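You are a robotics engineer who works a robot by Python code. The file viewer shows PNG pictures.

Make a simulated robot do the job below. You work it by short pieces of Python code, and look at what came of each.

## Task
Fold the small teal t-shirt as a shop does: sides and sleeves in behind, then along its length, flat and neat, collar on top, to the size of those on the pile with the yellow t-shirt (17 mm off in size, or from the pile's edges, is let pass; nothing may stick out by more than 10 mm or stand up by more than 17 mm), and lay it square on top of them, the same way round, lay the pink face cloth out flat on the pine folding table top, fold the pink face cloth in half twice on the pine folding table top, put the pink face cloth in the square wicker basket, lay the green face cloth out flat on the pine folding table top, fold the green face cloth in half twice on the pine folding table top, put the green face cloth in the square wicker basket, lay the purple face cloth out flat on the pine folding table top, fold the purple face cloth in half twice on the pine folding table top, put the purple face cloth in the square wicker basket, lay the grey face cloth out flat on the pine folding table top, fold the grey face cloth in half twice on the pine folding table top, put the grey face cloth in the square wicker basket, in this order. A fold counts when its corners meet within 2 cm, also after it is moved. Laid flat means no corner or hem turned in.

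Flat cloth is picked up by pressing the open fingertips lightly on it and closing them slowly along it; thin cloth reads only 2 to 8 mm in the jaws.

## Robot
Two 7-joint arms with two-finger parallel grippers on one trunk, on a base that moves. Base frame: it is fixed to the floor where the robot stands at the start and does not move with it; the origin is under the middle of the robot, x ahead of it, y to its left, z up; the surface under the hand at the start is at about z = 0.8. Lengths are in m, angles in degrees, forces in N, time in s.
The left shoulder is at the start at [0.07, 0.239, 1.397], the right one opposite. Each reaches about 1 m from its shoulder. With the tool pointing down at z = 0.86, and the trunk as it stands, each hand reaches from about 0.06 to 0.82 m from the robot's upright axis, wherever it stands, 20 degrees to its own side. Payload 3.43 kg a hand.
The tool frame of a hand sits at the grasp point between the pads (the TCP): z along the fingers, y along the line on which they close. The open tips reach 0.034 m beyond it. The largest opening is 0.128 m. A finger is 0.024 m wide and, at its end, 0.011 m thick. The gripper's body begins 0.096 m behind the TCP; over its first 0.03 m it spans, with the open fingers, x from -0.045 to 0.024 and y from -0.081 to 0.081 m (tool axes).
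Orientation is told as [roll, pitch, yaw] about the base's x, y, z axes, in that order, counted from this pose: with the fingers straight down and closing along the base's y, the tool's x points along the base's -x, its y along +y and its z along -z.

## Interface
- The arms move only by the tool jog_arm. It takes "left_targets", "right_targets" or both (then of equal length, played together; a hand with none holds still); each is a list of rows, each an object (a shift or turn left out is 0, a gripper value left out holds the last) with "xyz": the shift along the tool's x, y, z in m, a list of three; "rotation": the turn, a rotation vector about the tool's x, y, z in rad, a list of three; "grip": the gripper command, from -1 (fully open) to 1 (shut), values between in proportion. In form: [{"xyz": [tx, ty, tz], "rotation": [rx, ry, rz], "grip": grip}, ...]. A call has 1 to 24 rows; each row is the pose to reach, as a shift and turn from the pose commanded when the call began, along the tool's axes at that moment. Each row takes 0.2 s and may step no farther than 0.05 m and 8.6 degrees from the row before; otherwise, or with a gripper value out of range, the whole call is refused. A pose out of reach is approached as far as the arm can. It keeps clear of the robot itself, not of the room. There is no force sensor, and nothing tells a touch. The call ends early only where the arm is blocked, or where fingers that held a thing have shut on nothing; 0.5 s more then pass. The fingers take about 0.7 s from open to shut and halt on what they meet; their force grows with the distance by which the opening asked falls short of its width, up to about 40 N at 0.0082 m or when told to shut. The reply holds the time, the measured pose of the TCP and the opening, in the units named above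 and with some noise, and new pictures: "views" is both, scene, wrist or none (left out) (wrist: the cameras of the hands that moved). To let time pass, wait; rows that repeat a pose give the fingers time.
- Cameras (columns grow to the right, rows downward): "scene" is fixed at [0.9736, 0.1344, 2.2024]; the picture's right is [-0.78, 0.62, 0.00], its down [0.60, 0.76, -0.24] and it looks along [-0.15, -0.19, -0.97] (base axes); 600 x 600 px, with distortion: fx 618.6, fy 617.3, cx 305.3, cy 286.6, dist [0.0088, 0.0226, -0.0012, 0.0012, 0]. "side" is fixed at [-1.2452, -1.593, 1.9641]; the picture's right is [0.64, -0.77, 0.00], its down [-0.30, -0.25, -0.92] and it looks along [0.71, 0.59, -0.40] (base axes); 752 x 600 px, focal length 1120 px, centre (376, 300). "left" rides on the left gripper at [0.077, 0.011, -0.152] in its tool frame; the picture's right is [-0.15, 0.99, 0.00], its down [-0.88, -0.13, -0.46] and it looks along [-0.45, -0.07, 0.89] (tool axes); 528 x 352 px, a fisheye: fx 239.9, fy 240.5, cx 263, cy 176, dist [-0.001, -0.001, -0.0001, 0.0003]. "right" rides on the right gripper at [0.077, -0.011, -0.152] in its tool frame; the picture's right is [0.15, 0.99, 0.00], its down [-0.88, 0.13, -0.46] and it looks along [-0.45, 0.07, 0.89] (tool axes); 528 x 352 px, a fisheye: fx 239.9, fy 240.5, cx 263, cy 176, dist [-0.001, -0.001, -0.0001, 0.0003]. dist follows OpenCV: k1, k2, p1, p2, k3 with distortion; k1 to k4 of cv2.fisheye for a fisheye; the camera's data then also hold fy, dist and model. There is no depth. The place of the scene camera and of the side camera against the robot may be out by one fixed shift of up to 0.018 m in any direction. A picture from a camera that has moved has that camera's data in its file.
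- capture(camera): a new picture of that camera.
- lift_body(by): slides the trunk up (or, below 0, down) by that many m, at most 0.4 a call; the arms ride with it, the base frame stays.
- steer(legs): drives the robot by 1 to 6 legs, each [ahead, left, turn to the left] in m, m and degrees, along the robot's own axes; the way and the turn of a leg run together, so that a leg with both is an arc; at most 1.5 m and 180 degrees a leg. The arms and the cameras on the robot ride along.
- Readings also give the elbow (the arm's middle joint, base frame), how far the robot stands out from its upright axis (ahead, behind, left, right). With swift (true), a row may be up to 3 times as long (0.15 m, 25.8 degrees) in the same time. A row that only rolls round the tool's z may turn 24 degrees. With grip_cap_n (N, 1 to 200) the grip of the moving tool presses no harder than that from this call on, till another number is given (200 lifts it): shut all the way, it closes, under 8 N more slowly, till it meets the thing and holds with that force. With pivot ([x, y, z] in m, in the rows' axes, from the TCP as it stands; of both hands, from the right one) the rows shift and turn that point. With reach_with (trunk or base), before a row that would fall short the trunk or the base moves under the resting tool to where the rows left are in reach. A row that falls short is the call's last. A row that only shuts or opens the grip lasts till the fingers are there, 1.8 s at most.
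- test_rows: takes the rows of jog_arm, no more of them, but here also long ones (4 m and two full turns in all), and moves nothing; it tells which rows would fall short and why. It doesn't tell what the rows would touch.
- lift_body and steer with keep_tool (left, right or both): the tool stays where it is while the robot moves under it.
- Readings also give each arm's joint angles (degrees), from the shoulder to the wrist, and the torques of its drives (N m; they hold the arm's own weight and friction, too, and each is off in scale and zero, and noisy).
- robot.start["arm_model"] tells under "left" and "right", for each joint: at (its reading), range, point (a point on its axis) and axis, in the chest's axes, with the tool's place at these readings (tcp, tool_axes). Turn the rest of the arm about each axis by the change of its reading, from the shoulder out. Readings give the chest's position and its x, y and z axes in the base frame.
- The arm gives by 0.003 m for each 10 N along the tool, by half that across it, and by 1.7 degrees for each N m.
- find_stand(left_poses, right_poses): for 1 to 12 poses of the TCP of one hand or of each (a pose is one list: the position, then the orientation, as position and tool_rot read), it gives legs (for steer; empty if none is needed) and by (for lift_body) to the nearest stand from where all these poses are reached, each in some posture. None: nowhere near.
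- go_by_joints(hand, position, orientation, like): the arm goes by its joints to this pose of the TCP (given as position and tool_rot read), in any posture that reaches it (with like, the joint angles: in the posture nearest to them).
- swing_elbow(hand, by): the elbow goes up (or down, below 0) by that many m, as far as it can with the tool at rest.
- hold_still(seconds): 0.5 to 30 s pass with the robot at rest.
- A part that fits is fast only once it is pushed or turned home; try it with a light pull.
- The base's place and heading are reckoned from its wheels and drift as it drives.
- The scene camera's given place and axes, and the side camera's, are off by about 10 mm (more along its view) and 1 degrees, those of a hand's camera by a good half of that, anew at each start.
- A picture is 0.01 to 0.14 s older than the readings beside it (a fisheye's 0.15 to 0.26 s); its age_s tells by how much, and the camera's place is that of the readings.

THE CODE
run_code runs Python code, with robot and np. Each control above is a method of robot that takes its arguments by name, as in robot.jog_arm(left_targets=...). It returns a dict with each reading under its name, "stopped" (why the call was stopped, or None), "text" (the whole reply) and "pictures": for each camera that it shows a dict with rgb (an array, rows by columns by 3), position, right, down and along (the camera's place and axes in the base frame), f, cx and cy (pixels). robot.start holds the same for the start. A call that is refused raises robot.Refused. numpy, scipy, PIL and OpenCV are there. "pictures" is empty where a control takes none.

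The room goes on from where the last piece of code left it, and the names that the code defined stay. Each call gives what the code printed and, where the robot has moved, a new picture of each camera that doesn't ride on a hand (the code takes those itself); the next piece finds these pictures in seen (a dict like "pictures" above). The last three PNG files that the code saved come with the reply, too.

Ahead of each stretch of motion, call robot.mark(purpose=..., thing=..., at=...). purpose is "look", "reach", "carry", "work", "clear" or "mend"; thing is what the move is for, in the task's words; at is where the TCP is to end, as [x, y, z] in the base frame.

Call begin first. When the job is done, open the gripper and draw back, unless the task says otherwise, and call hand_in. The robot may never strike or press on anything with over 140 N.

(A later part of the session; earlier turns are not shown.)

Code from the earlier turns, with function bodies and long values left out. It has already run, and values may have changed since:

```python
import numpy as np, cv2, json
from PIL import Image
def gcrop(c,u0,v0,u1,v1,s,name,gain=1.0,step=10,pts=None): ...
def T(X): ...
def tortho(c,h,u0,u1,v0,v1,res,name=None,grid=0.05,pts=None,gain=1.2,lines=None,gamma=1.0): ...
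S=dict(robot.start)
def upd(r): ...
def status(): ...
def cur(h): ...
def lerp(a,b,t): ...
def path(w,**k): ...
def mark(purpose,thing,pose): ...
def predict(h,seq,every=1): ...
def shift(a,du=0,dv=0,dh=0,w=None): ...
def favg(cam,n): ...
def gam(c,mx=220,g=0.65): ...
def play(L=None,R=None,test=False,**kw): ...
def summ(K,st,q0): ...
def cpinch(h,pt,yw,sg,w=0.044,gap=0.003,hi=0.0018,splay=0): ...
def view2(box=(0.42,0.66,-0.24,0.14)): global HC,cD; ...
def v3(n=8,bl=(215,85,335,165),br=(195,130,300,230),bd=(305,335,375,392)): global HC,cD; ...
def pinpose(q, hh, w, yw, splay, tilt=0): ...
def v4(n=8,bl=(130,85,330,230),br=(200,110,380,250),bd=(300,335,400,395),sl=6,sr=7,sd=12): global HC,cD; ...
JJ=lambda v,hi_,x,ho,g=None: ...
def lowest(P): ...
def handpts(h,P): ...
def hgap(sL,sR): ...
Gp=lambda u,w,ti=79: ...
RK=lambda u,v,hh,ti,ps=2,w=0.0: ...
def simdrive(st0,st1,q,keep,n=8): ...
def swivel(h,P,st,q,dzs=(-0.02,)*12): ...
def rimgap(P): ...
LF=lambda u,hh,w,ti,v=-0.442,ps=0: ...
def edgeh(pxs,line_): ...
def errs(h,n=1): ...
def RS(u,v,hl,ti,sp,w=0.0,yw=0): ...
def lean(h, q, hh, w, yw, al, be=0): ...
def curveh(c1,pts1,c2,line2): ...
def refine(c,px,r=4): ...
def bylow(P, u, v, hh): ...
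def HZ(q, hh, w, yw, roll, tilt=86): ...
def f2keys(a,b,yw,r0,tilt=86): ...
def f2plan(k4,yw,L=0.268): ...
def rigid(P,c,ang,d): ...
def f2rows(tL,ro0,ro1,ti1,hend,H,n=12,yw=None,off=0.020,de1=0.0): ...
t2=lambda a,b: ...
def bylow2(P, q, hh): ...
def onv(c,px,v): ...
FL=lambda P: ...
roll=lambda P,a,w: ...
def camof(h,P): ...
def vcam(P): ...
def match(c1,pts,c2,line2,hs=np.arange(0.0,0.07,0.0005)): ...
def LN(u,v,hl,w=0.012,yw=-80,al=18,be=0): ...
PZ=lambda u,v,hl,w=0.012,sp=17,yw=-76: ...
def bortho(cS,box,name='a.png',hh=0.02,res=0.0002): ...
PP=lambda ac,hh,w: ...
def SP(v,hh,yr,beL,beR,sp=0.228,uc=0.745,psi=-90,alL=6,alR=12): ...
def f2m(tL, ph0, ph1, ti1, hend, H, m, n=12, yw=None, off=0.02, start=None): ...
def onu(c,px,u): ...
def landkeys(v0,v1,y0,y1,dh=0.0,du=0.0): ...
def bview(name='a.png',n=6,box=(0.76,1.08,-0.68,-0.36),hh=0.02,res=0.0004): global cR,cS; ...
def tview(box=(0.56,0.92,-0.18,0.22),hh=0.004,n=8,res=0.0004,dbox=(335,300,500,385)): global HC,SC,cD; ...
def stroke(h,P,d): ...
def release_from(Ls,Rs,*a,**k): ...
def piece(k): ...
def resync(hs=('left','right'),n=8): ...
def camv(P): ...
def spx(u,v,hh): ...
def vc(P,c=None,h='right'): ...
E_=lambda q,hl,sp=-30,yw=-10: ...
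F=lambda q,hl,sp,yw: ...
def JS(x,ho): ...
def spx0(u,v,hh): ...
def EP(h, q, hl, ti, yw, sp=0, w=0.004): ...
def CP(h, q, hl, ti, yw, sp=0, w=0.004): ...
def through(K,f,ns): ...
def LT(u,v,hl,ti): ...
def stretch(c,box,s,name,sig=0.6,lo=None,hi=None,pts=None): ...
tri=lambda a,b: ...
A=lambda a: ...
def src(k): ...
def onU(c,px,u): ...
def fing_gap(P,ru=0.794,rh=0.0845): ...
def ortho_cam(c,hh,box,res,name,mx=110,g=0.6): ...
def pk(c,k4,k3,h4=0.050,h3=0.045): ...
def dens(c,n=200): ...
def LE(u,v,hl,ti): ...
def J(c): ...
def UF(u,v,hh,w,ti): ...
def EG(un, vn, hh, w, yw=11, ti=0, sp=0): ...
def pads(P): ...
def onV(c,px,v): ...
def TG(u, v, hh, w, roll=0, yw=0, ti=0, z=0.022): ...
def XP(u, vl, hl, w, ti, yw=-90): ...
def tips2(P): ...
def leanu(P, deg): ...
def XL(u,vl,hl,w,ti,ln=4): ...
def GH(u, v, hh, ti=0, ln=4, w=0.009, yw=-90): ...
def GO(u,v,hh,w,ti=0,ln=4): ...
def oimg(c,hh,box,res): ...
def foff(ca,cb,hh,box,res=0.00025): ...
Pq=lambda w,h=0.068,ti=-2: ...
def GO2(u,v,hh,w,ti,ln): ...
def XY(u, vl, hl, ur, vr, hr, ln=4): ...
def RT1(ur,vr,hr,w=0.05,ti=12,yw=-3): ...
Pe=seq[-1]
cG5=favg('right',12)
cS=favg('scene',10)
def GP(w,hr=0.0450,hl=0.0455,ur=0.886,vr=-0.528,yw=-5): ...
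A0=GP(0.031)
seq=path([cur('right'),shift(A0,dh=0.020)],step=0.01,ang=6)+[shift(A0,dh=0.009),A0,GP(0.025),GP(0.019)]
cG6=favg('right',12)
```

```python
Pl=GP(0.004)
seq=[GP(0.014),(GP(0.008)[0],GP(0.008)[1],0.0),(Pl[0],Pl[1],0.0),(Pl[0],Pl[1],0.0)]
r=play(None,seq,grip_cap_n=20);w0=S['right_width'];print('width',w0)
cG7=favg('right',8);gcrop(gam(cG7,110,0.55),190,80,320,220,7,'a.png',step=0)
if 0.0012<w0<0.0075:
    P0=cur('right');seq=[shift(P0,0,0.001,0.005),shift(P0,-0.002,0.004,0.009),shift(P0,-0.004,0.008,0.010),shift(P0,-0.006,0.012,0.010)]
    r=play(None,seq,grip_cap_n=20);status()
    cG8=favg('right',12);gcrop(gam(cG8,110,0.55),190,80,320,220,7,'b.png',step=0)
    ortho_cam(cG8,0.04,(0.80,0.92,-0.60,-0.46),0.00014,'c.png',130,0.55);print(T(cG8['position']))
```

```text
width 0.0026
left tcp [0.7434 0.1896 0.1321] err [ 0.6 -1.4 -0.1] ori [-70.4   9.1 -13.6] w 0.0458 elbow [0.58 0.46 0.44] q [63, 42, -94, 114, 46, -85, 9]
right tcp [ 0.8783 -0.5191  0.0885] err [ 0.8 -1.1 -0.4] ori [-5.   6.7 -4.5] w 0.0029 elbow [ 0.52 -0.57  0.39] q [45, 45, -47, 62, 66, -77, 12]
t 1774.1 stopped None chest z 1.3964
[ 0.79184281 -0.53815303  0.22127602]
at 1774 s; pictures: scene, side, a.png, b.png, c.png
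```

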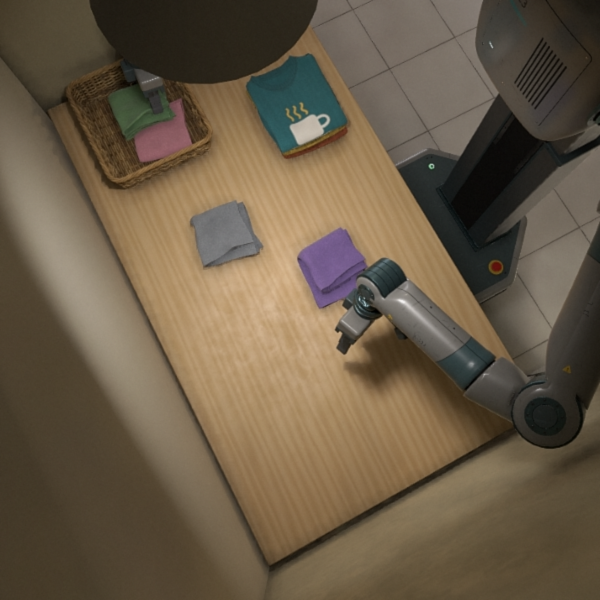

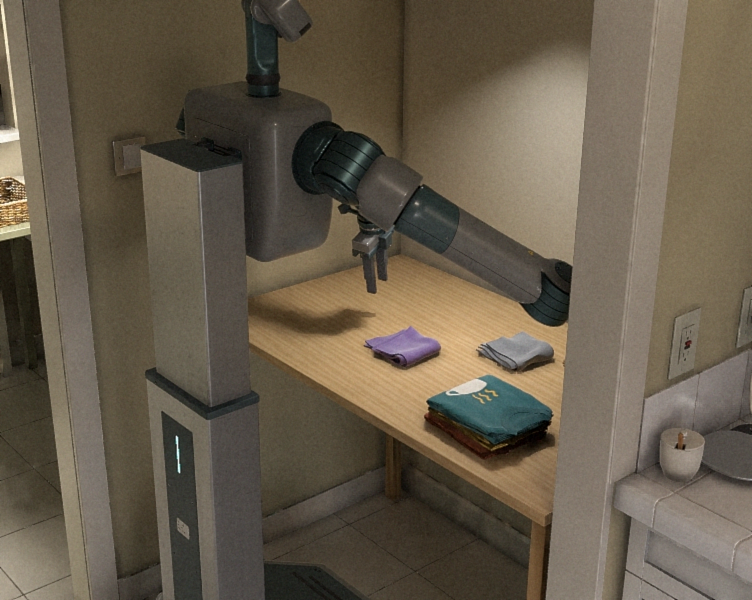

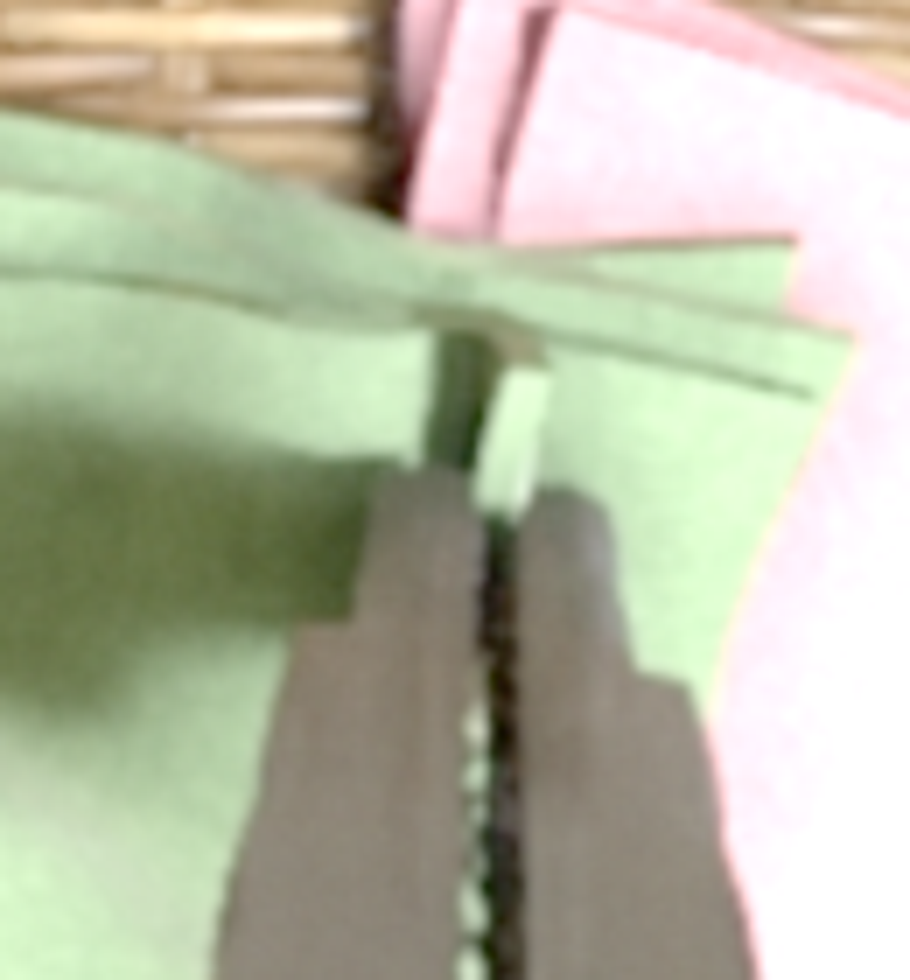

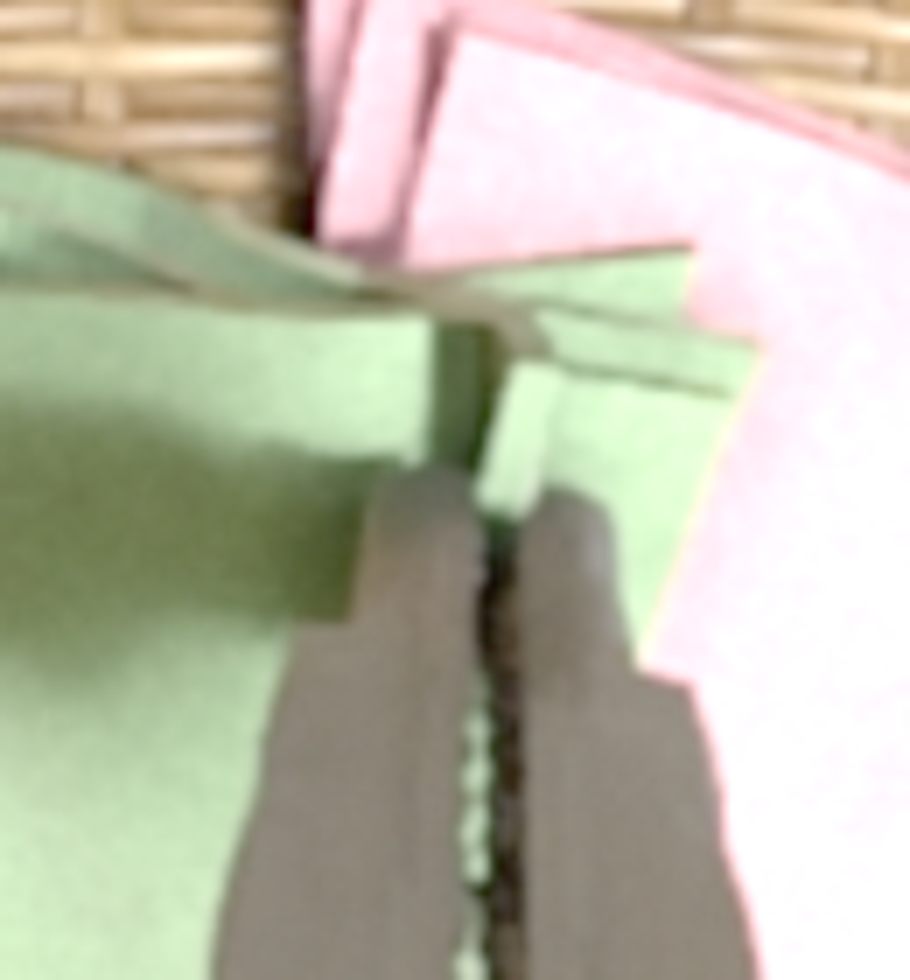

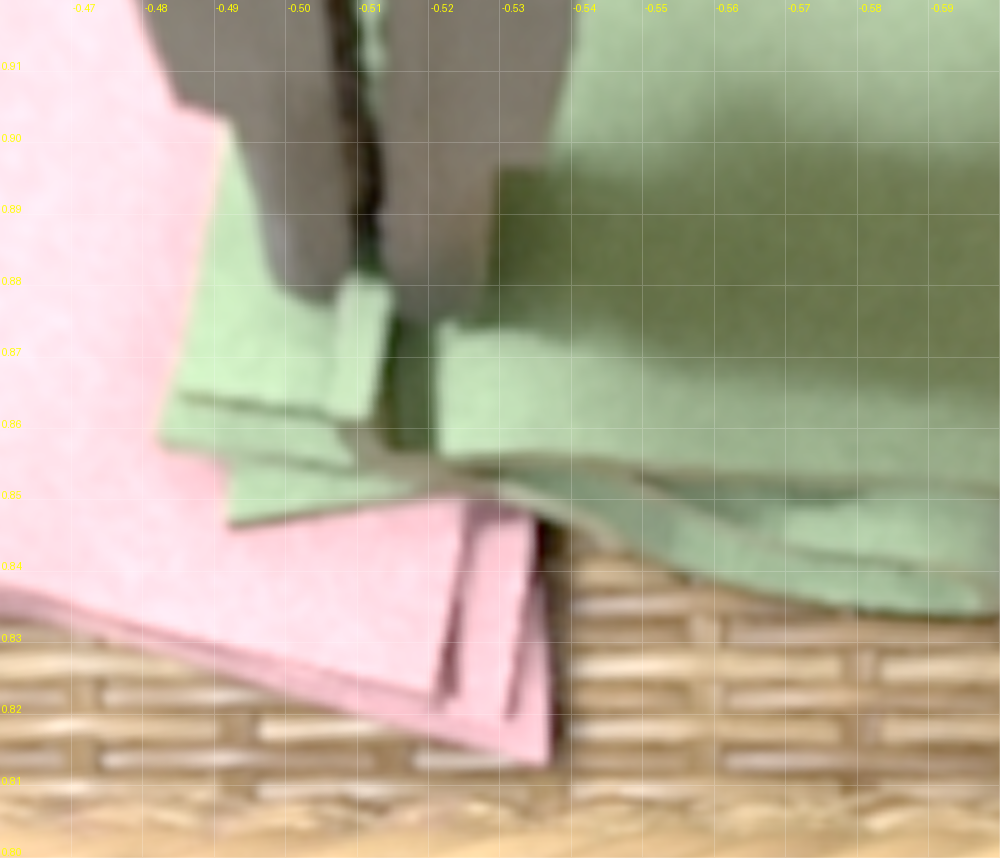

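```python
ur,vr=0.8795,-0.5135
def GQ(w,hr,hl=None,ti=3):
    P=XL(0.9,-0.47,0.04,w,ti);P=rigid(P,(0.9,-0.47),-5,(0,0));t=tips2(P)[1];return shift(P,ur-t[0],vr-t[1],hr-t[2])
Pa=GQ(0.003,0.051,ti=-3);Pb=GQ(0.003,0.046,ti=-2)
seq=[(Pa[0],Pa[1],0.0),(Pb[0],Pb[1],0.0),GQ(0.014,0.046,ti=-3),GQ(0.022,0.046,ti=-3),GQ(0.030,0.046,ti=-3),GQ(0.030,0.052,ti=-3),GQ(0.032,0.066,ti=-3)]
for P in seq: print(tips2(P),round(P[2],4))
predict('right',seq)
mark('clear','green face cloth',seq[-1]);r=play(None,seq,grip_cap_n=20);r=robot.hold_still(seconds=1.0);upd(r);status()
cG9=favg('right',12);ortho_cam(cG9,0.04,(0.80,0.92,-0.60,-0.46),0.00014,'c.png',130,0.55);print(T(cG9['position']))
```

```text
[[0.8797, -0.512, 0.0511], [0.8797, -0.512, 0.0511]] 0.0
[[0.8797, -0.512, 0.046], [0.8797, -0.512, 0.046]] 0.0
[[0.8807, -0.4996, 0.0467], [0.8795, -0.5135, 0.046]] 0.014
[[0.8814, -0.4916, 0.0471], [0.8795, -0.5135, 0.046]] 0.022
[[0.882, -0.4836, 0.0476], [0.8795, -0.5135, 0.046]] 0.03
[[0.882, -0.4836, 0.0536], [0.8795, -0.5135, 0.052]] 0.03
[[0.8821, -0.4817, 0.0677], [0.8795, -0.5135, 0.066]] 0.032
right elbow v range -0.56 -0.55 h min 0.38 end [ 0.53 -0.56  0.39] q [46, 44, -49, 67, 62, -79, 18] res 0.0001
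left tcp [0.7434 0.1897 0.1321] err [ 0.5 -1.3 -0.1] ori [-70.4   9.1 -13.6] w 0.0458 elbow [0.58 0.46 0.44] q [63, 42, -94, 114, 46, -85, 9]
right tcp [ 0.8789 -0.4998  0.1002] err [ 0.6 -0.6 -0.5] ori [-5.1  2.5 -4.2] w 0.0302 elbow [ 0.53 -0.56  0.39] q [45, 45, -49, 68, 61, -79, 19]
t 1777.0 stopped None chest z 1.3964
[ 0.79283851 -0.50852629  0.23424762]
at 1777 s; pictures: scene, side, c.png
```

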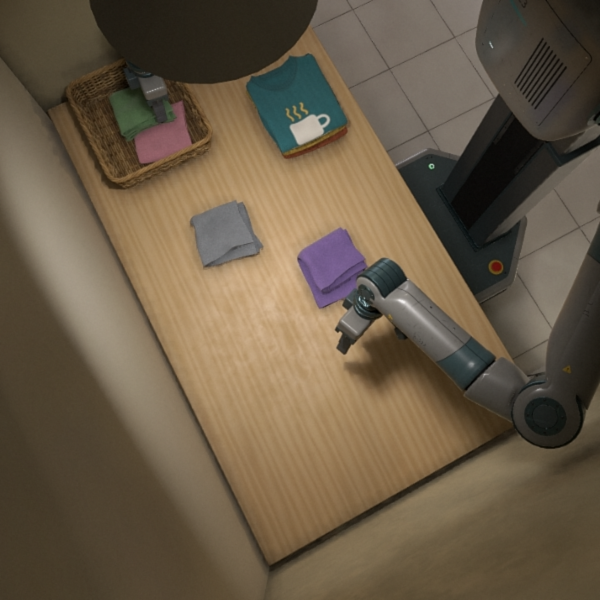

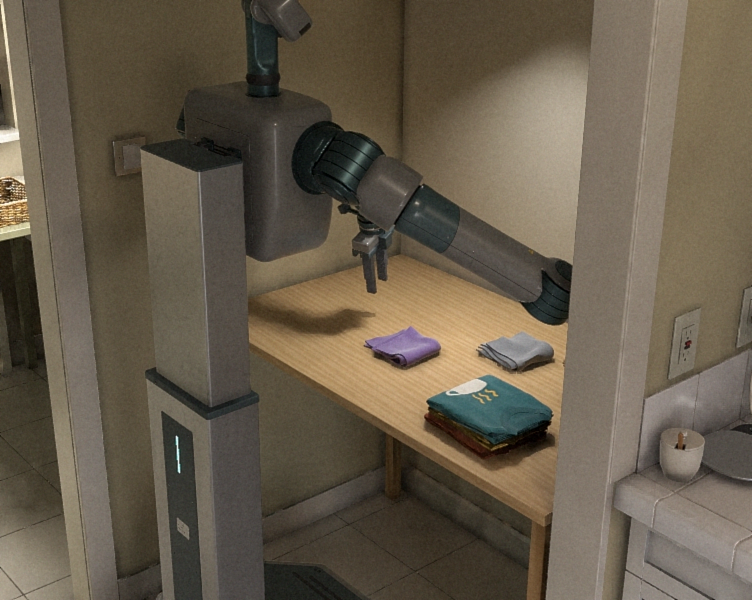

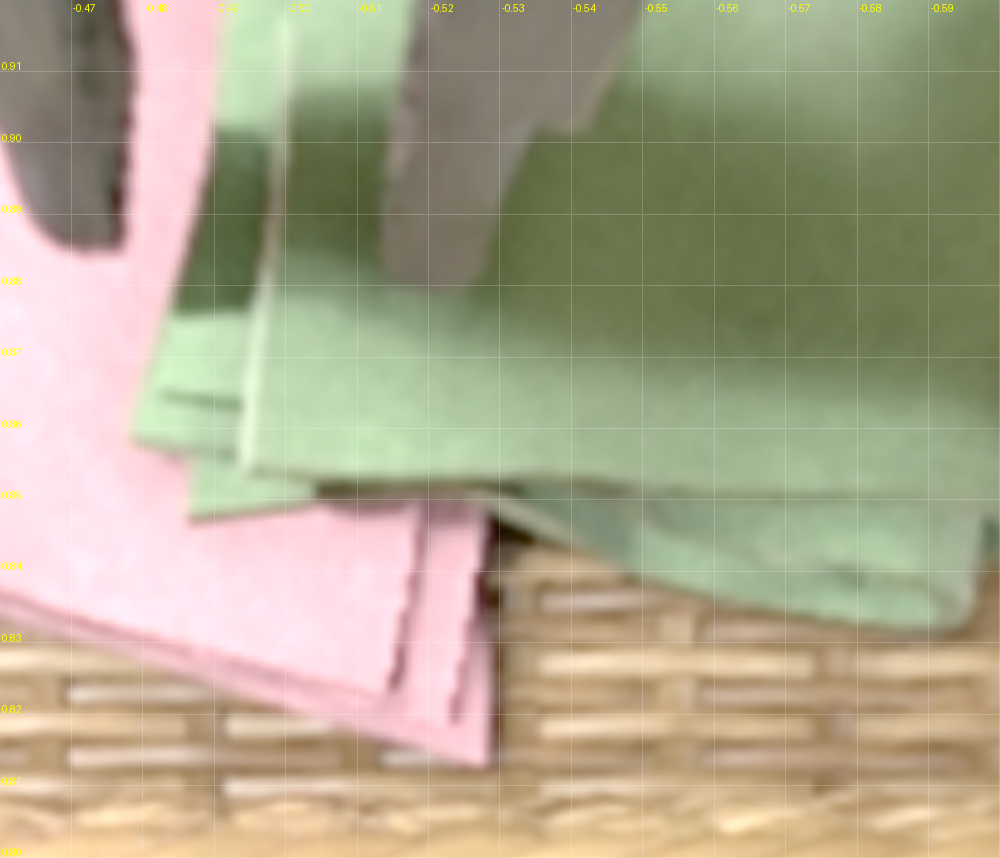

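```python
cS=favg('scene',16);tortho(gam(dict(cS),150,0.8),0.04,0.80,1.0,-0.62,-0.44,0.0002,'a.png',grid=0.01,gain=1.0)
cG9=favg('right',12);gcrop(gam(cG9,130,0.55),200,90,330,240,7,'b.png',step=0)
```

```text
at 1777 s; pictures: a.png, b.png
```

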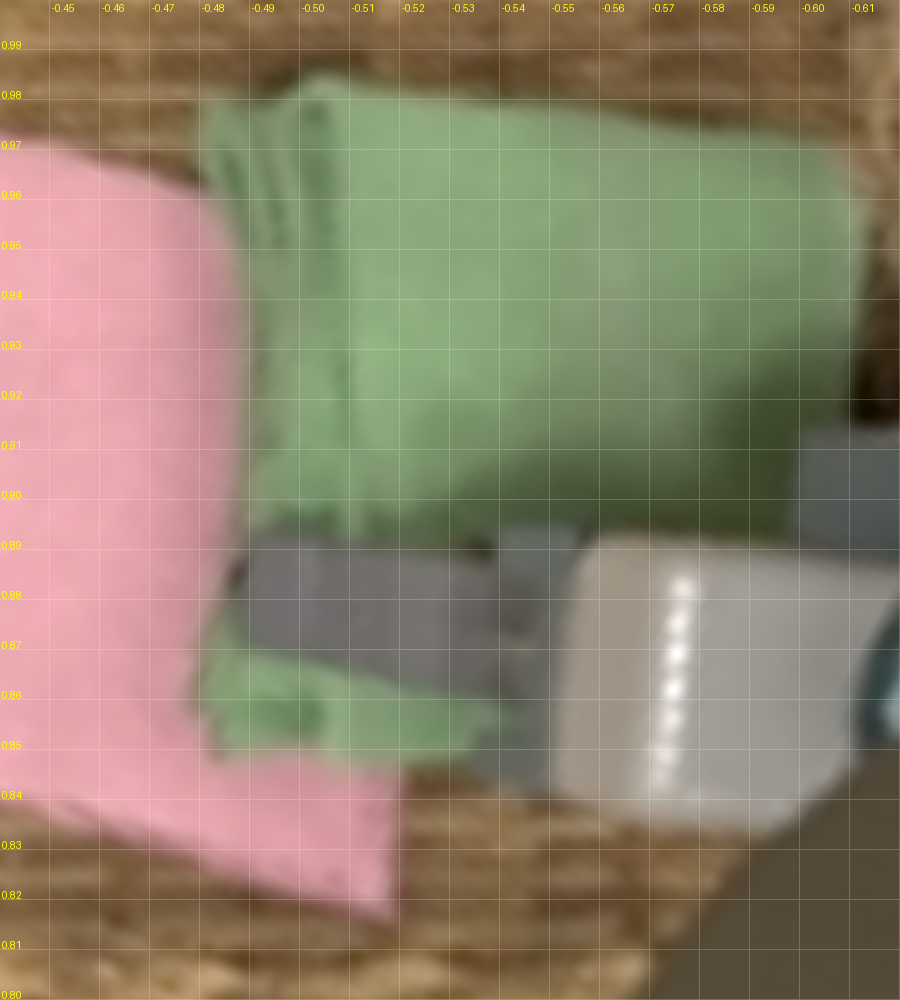

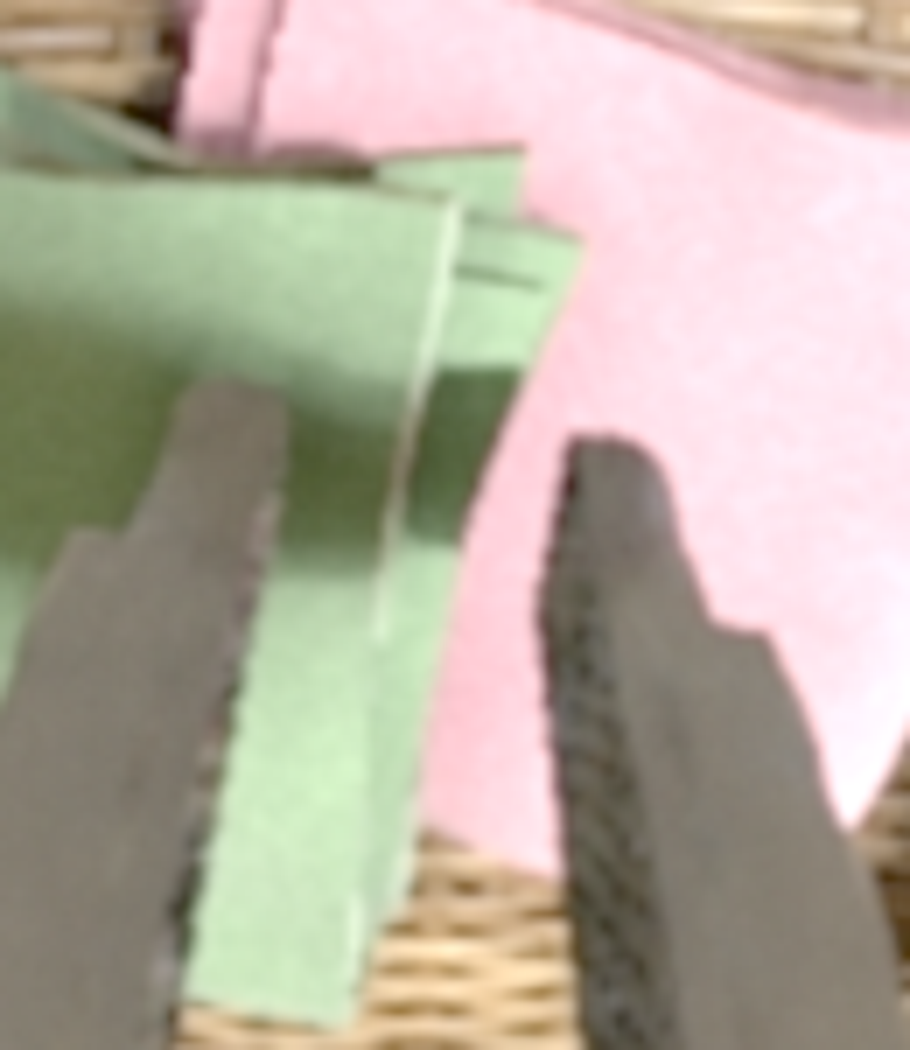

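```python
def GQ2(ur,vr,hr,w,ti,yw,side=1):
    P=XL(0.9,-0.47,0.04,w,ti);P=rigid(P,(0.9,-0.47),yw,(0,0));t=tips2(P)[side];return shift(P,ur-t[0],vr-t[1],hr-t[2])
seq=[GQ2(0.871,-0.508,0.062,0.032,-4,-5),GQ2(0.867,-0.505,0.053,0.032,-5,-5),GQ2(0.868,-0.503,0.0475,0.032,-6,-5),GQ2(0.870,-0.500,0.047,0.032,-6,-5),GQ2(0.870,-0.4995,0.054,0.032,-6,-5),GQ2(0.864,-0.503,0.068,0.032,-7,-6),GQ2(0.850,-0.516,0.070,0.034,-8,-8),GQ2(0.836,-0.527,0.062,0.035,-10,-10),GQ2(0.830,-0.531,0.050,0.035,-11,-11)]
for P in seq: print(tips2(P),round(P[2],4),rimgap(P)[0])
E=predict('right',seq);print(np.array([T(x) for x in handpts('right',seq[-1])])[:,1].min())
```

```text
[[0.8736, -0.4762, 0.0642], [0.871, -0.508, 0.062]] 0.032 0.07
[[0.8696, -0.4732, 0.0558], [0.867, -0.505, 0.053]] 0.032 0.065
[[0.8706, -0.4713, 0.0508], [0.868, -0.503, 0.0475]] 0.032 0.066
[[0.8726, -0.4683, 0.0503], [0.87, -0.5, 0.047]] 0.032 0.068
[[0.8726, -0.4678, 0.0573], [0.87, -0.4995, 0.054]] 0.032 0.069
[[0.8671, -0.4714, 0.0719], [0.864, -0.503, 0.068]] 0.032 0.063
[[0.8543, -0.4826, 0.0747], [0.85, -0.516, 0.07]] 0.034 0.049
[[0.8416, -0.493, 0.0681], [0.836, -0.527, 0.062]] 0.035 0.034
[[0.8361, -0.4972, 0.0567], [0.83, -0.531, 0.05]] 0.035 0.026
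right elbow v range -0.6 -0.56 h min 0.38 end [ 0.47 -0.6   0.38] q [37, 51, -43, 73, 70, -74, 20] res 0.0001
-0.6288011996515965
at 1777 s; pictures: none, as the robot has not moved
```

```python
mark('mend','pink face cloth',seq[-1])
r=robot.swing_elbow(hand='right',by=-0.045);upd(r);status()
E=predict('right',seq)
if E[:,1].min()>-0.58 and E[:,2].min()>0.2:
    r=play(None,seq);status()
    cP1=favg('right',12);ortho_cam(cP1,0.02,(0.795,0.885,-0.57,-0.46),0.00011,'c.png',150,0.6);print(T(cP1['position']))
    Image.fromarray(gam(cP1,200,0.7)['rgb']).resize((1056,704),Image.BICUBIC).save('h.png')
```

```text
left tcp [0.7435 0.1899 0.1321] err [ 0.6 -1.1 -0.1] ori [-70.4   9.1 -13.6] w 0.0458 elbow [0.58 0.46 0.44] q [63, 42, -94, 114, 46, -85, 9]
right tcp [ 0.8787 -0.4997  0.1001] err [ 0.4 -0.5 -0.6] ori [-5.   2.6 -4.2] w 0.0302 elbow [ 0.52 -0.54  0.35] q [39, 39, -32, 68, 50, -87, 14]
t 1778.1 stopped None chest z 1.3964
right elbow v range -0.57 -0.53 h min 0.34 end [ 0.47 -0.57  0.34] q [30, 44, -25, 73, 58, -83, 15] res 0.0001
left tcp [0.7435 0.1897 0.132 ] err [ 0.6 -1.3 -0.2] ori [-70.4   9.1 -13.6] w 0.0458 elbow [0.58 0.46 0.44] q [63, 42, -94, 114, 46, -85, 8]
right tcp [ 0.8305 -0.5208  0.0864] err [ 1.  -0.8 -0.3] ori [-11.1  10.4  -5.9] w 0.0342 elbow [ 0.46 -0.57  0.34] q [29, 44, -24, 73, 59, -84, 15]
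t 1780.4 stopped None chest z 1.3964
[ 0.7406407  -0.54048782  0.21707023]
at 1780 s; pictures: scene, side, c.png, h.png
```

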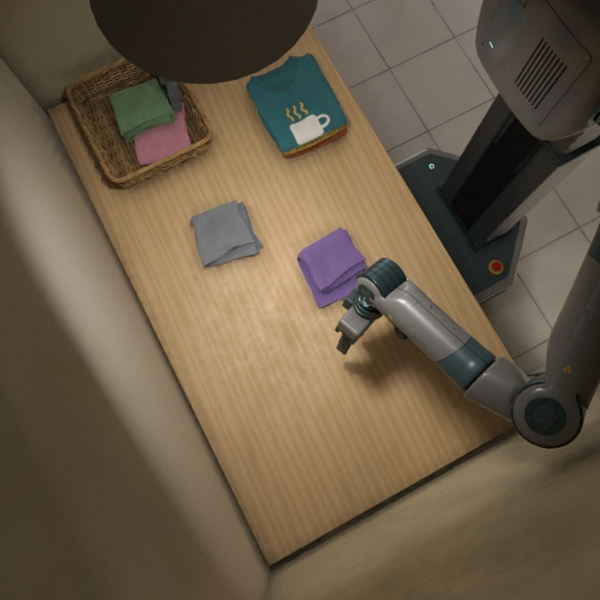

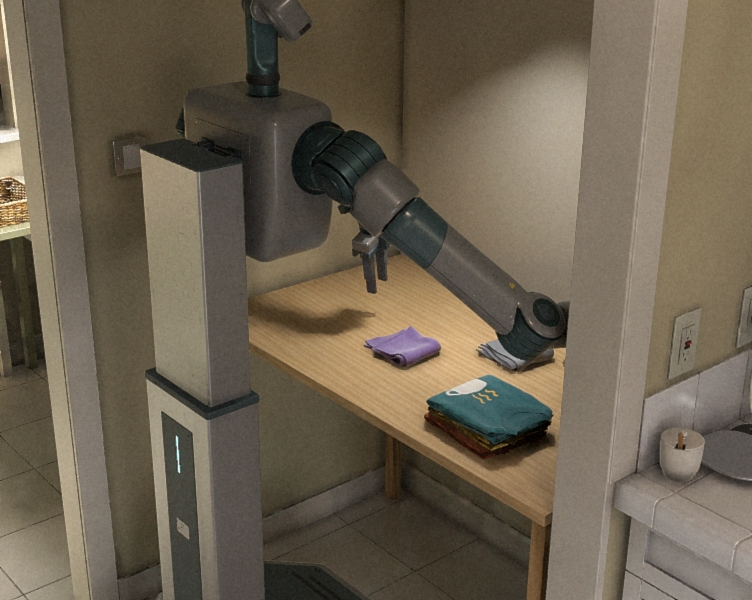

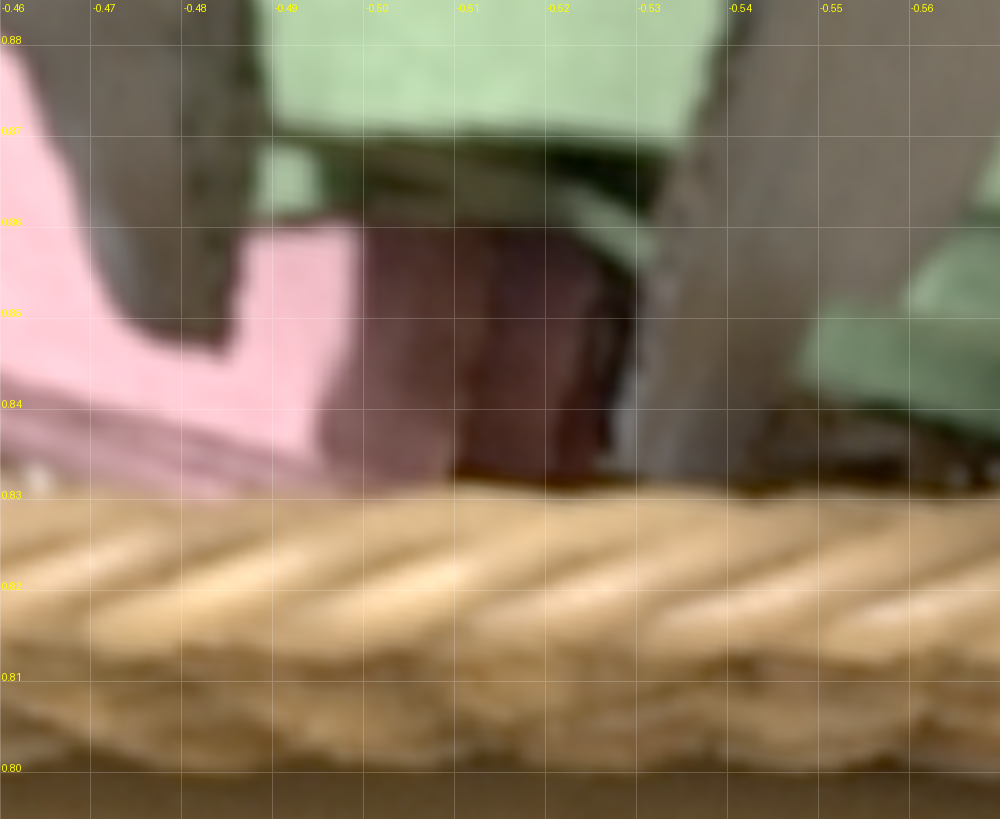

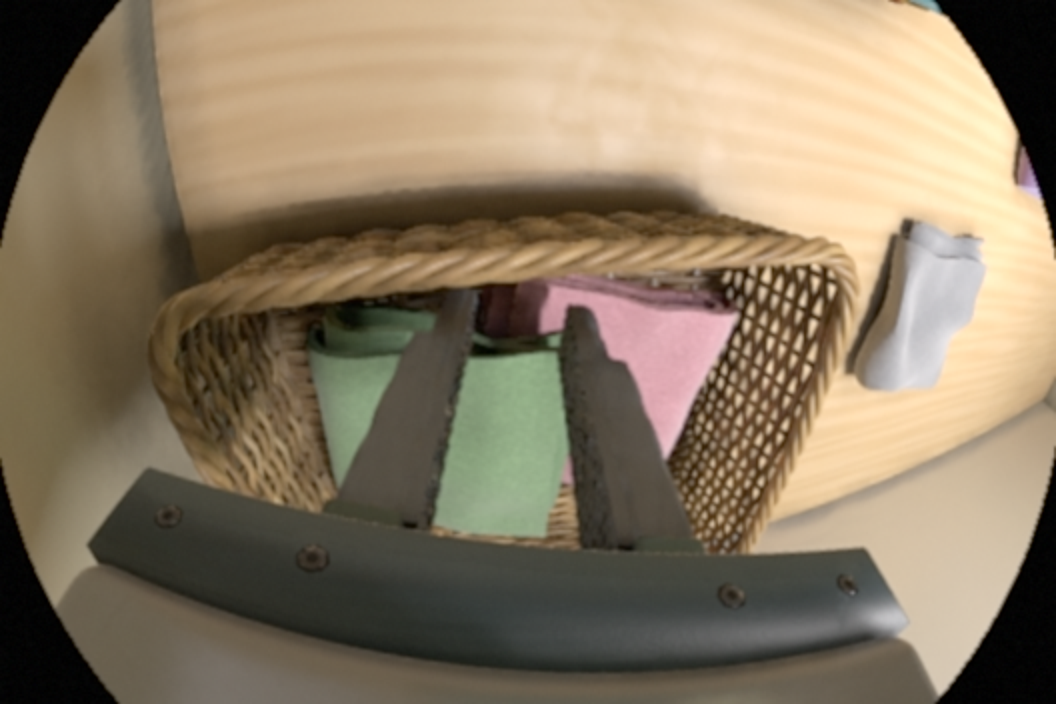

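```python
def GL(w,hl=0.0250,hr=0.0190,ul=0.8345,vl=-0.490,yw=-10,tmax=11):
    ti=-min(tmax,np.degrees(np.arcsin(min(1,(hl-hr)/w))));return GQ2(ul,vl,hl,w,ti,yw,side=0)
A0=GL(0.037)
seq=[lerp(cur('right'),shift(A0,dh=0.02),0.9),shift(A0,dh=0.008),A0,GL(0.032),GL(0.027),GL(0.023)]
for P in seq: print(tips2(P),round(P[2],4),rimgap(P)[0])
E=predict('right',seq)
r=play(None,seq);status()
cP2=favg('right',16);gcrop(gam(cP2,70,0.5),215,120,315,200,9,'b.png',step=0);print(T(cP2['position']))
cS=favg('scene',16);tortho(gam(dict(cS),150,0.8),0.03,0.79,0.99,-0.62,-0.40,0.00022,'a.png',grid=0.01,gain=1.0)
```

```text
[[0.8346, -0.4907, 0.0462], [0.8287, -0.5265, 0.0401]] 0.0368 0.025
[[0.8345, -0.49, 0.033], [0.8286, -0.526, 0.027]] 0.037 0.023
[[0.8345, -0.49, 0.025], [0.8286, -0.526, 0.019]] 0.037 0.023
[[0.8345, -0.49, 0.025], [0.8294, -0.521, 0.019]] 0.032 0.024
[[0.8345, -0.49, 0.025], [0.8303, -0.5162, 0.0199]] 0.027 0.024
[[0.8345, -0.49, 0.025], [0.8309, -0.5123, 0.0206]] 0.023 0.025
right elbow v range -0.56 -0.55 h min 0.33 end [ 0.47 -0.55  0.33] q [29, 42, -26, 70, 57, -81, 14] res 0.0001
left tcp [0.7434 0.1897 0.132 ] err [ 0.5 -1.3 -0.2] ori [-70.4   9.1 -13.6] w 0.0458 elbow [0.58 0.46 0.44] q [63, 42, -94, 114, 46, -85, 8]
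right tcp [ 0.8292 -0.5081  0.0559] err [-0.1 -1.  -0.2] ori [-10.3   9.9  -6. ] w 0.0226 elbow [ 0.46 -0.56  0.32] q [28, 42, -25, 72, 57, -81, 14]
t 1782.0 stopped None chest z 1.3964
[ 0.73927891 -0.52787647  0.1863345 ]
at 1782 s; pictures: scene, side, b.png, a.png
```

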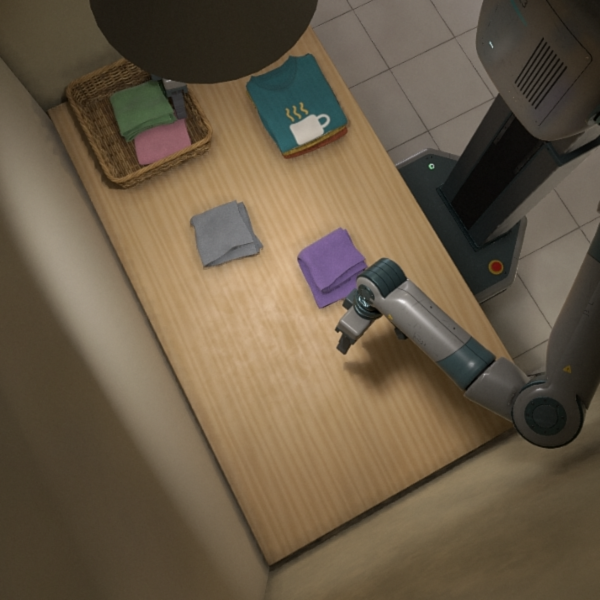

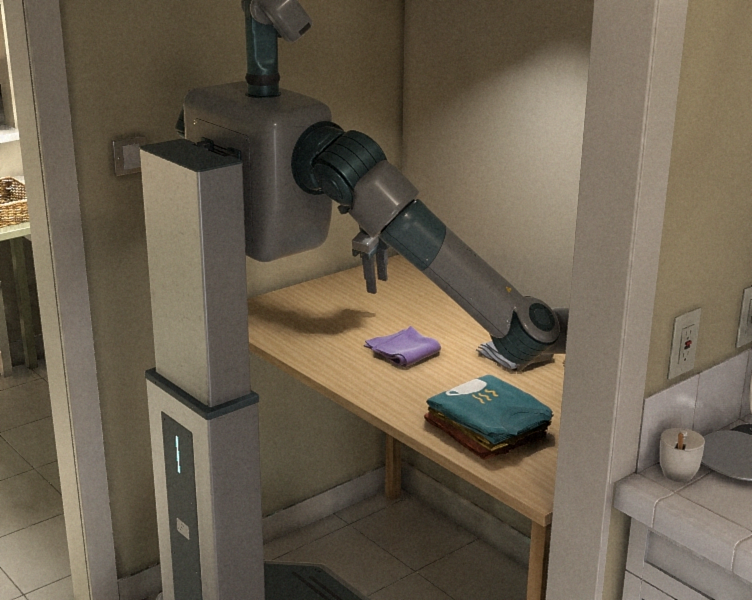

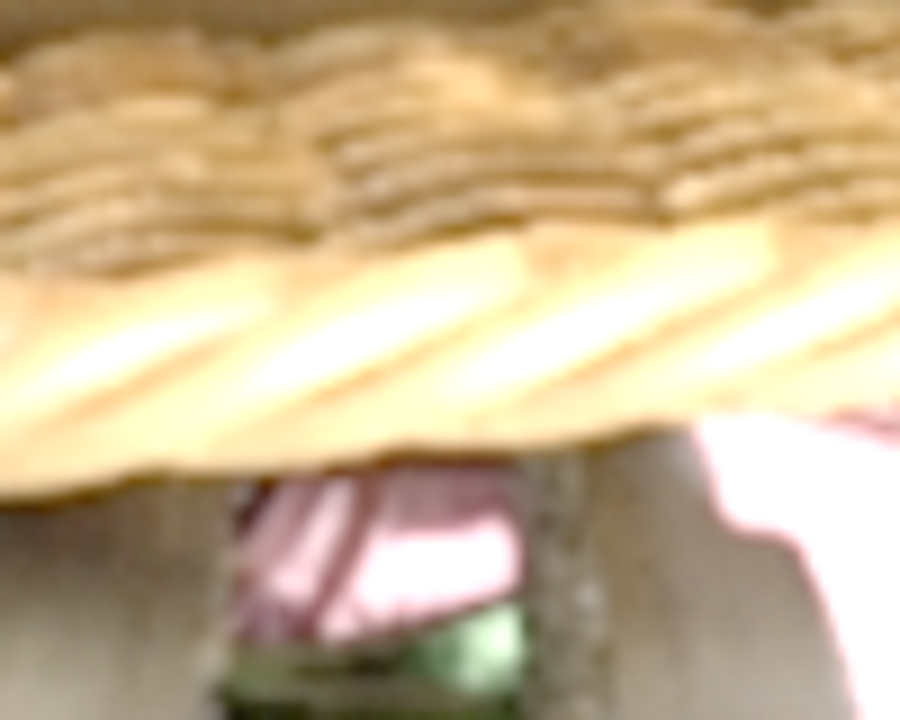

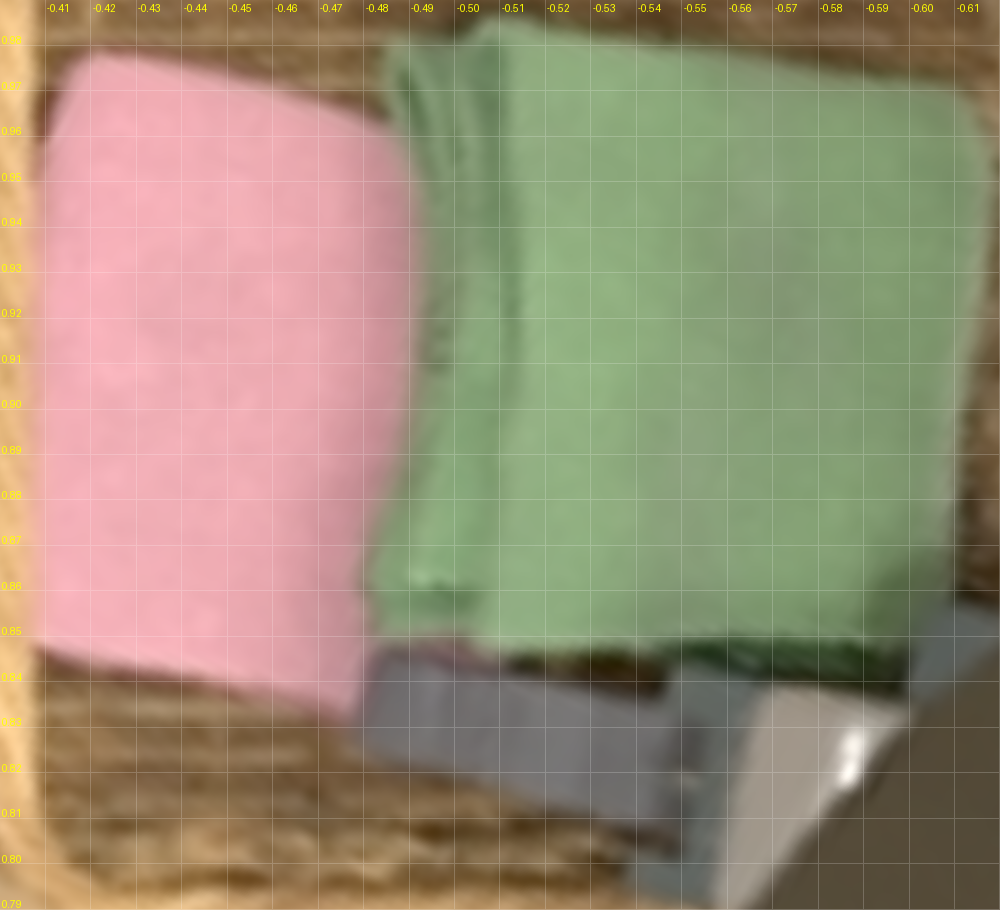

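```python
Pl=GL(0.005)
seq=[GL(0.018),GL(0.013),(Pl[0],Pl[1],0.0),(Pl[0],Pl[1],0.0)]
r=play(None,seq,grip_cap_n=20);status()
cP3=favg('right',12);gcrop(gam(cP3,70,0.5),215,120,315,200,9,'b.png',step=0)
```

```text
left tcp [0.7433 0.1896 0.1321] err [ 0.5 -1.4 -0.1] ori [-70.4   9.1 -13.6] w 0.0458 elbow [0.58 0.46 0.44] q [63, 42, -94, 114, 46, -85, 8]
right tcp [ 0.8303 -0.499   0.0576] err [-0.3 -0.6 -0.2] ori [-10.3   9.9  -6. ] w 0.0049 elbow [ 0.47 -0.55  0.32] q [28, 42, -26, 72, 56, -81, 16]
t 1783.1 stopped None chest z 1.3964
at 1783 s; pictures: scene, side, b.png
```

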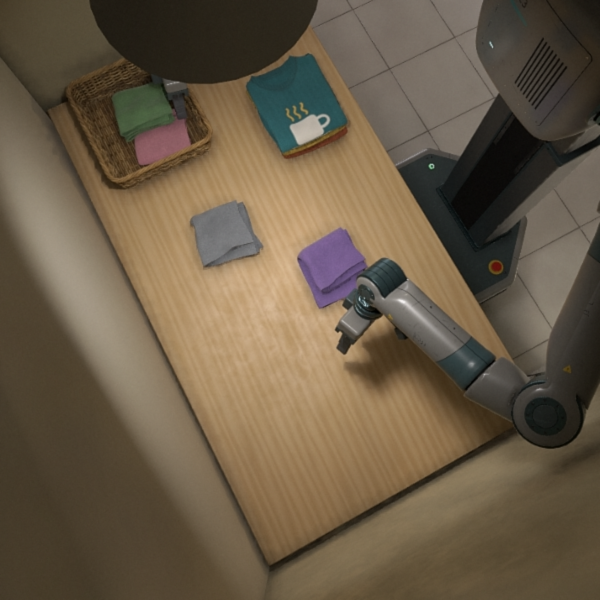

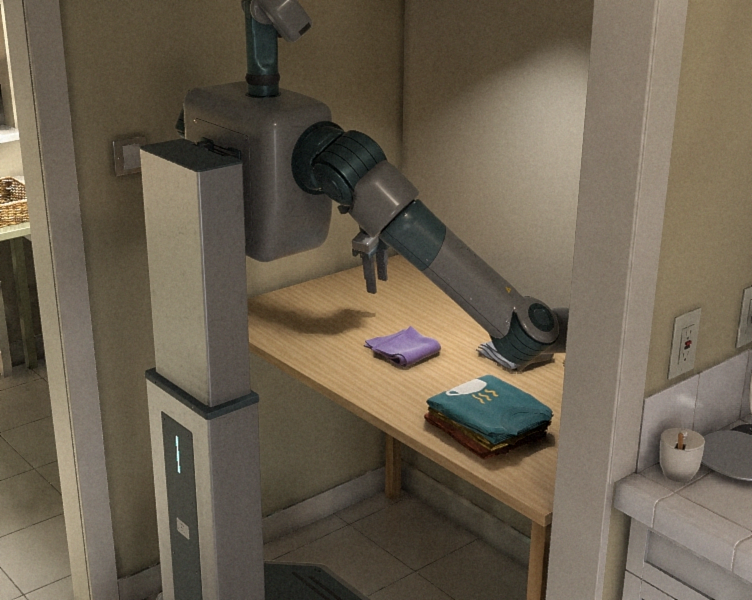

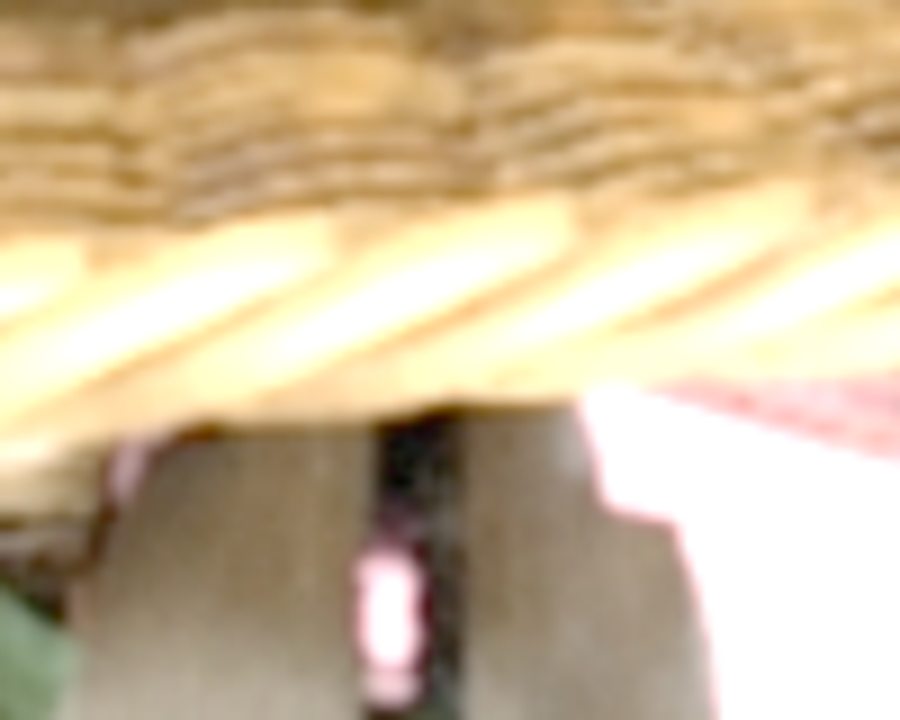

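```python
P0=cur('right')
seq=[shift(P0,0,-0.001,0.005),shift(P0,-0.001,-0.004,0.008),shift(P0,-0.003,-0.009,0.008),shift(P0,-0.004,-0.012,0.006),shift(P0,-0.004,-0.012,0.0005)]
g=lambda w,hl,hr:GL(w,hl,hr,0.8305,-0.502,-10,9)
seq+=[g(0.015,0.0255,0.0235),g(0.023,0.0255,0.0235),g(0.031,0.0255,0.0235),g(0.038,0.0265,0.0245),g(0.040,0.036,0.033),g(0.040,0.055,0.052)]
seq+=[GQ2(0.840,-0.494,0.074,0.042,-3,-8,0),GQ2(0.858,-0.492,0.086,0.044,-2,-5,0),GQ2(0.876,-0.491,0.090,0.046,-1,-3,0),GQ2(0.886,-0.491,0.090,0.046,0,-2,0)]
print([rimgap(P)[0] for P in seq]);E=predict('right',seq)
mark('mend','pink face cloth',seq[4])
if E[:,1].min()>-0.585:
    r=play(None,seq,grip_cap_n=20);r=robot.hold_still(seconds=0.6);upd(r);status()
    cP4=favg('right',12);ortho_cam(cP4,0.03,(0.795,0.905,-0.58,-0.45),0.00013,'c.png',150,0.6);print(T(cP4['position']))
    cS=favg('scene',16);tortho(gam(dict(cS),150,0.8),0.03,0.79,0.99,-0.62,-0.40,0.00022,'a.png',grid=0.01,gain=1.0)
```

```text
[0.028, 0.028, 0.026, 0.024, 0.024, 0.022, 0.021, 0.02, 0.019, 0.021, 0.022, 0.034, 0.055, 0.075, 0.086]
right elbow v range -0.57 -0.54 h min 0.33 end [ 0.53 -0.54  0.36] q [42, 40, -33, 67, 49, -89, 11] res 0.0002
left tcp [0.7434 0.1898 0.132 ] err [ 0.5 -1.2 -0.2] ori [-70.4   9.1 -13.6] w 0.0458 elbow [0.57 0.46 0.44] q [63, 42, -94, 114, 46, -85, 9]
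right tcp [ 0.8831 -0.5146  0.1239] err [ 0.3 -0.7 -0. ] ori [-1.9  0.1 -4.1] w 0.047 elbow [ 0.53 -0.54  0.36] q [41, 40, -32, 69, 49, -90, 11]
t 1787.4 stopped None chest z 1.3964
[ 0.79755703 -0.52135106  0.25855842]
at 1787 s; pictures: scene, side, c.png, a.png
```

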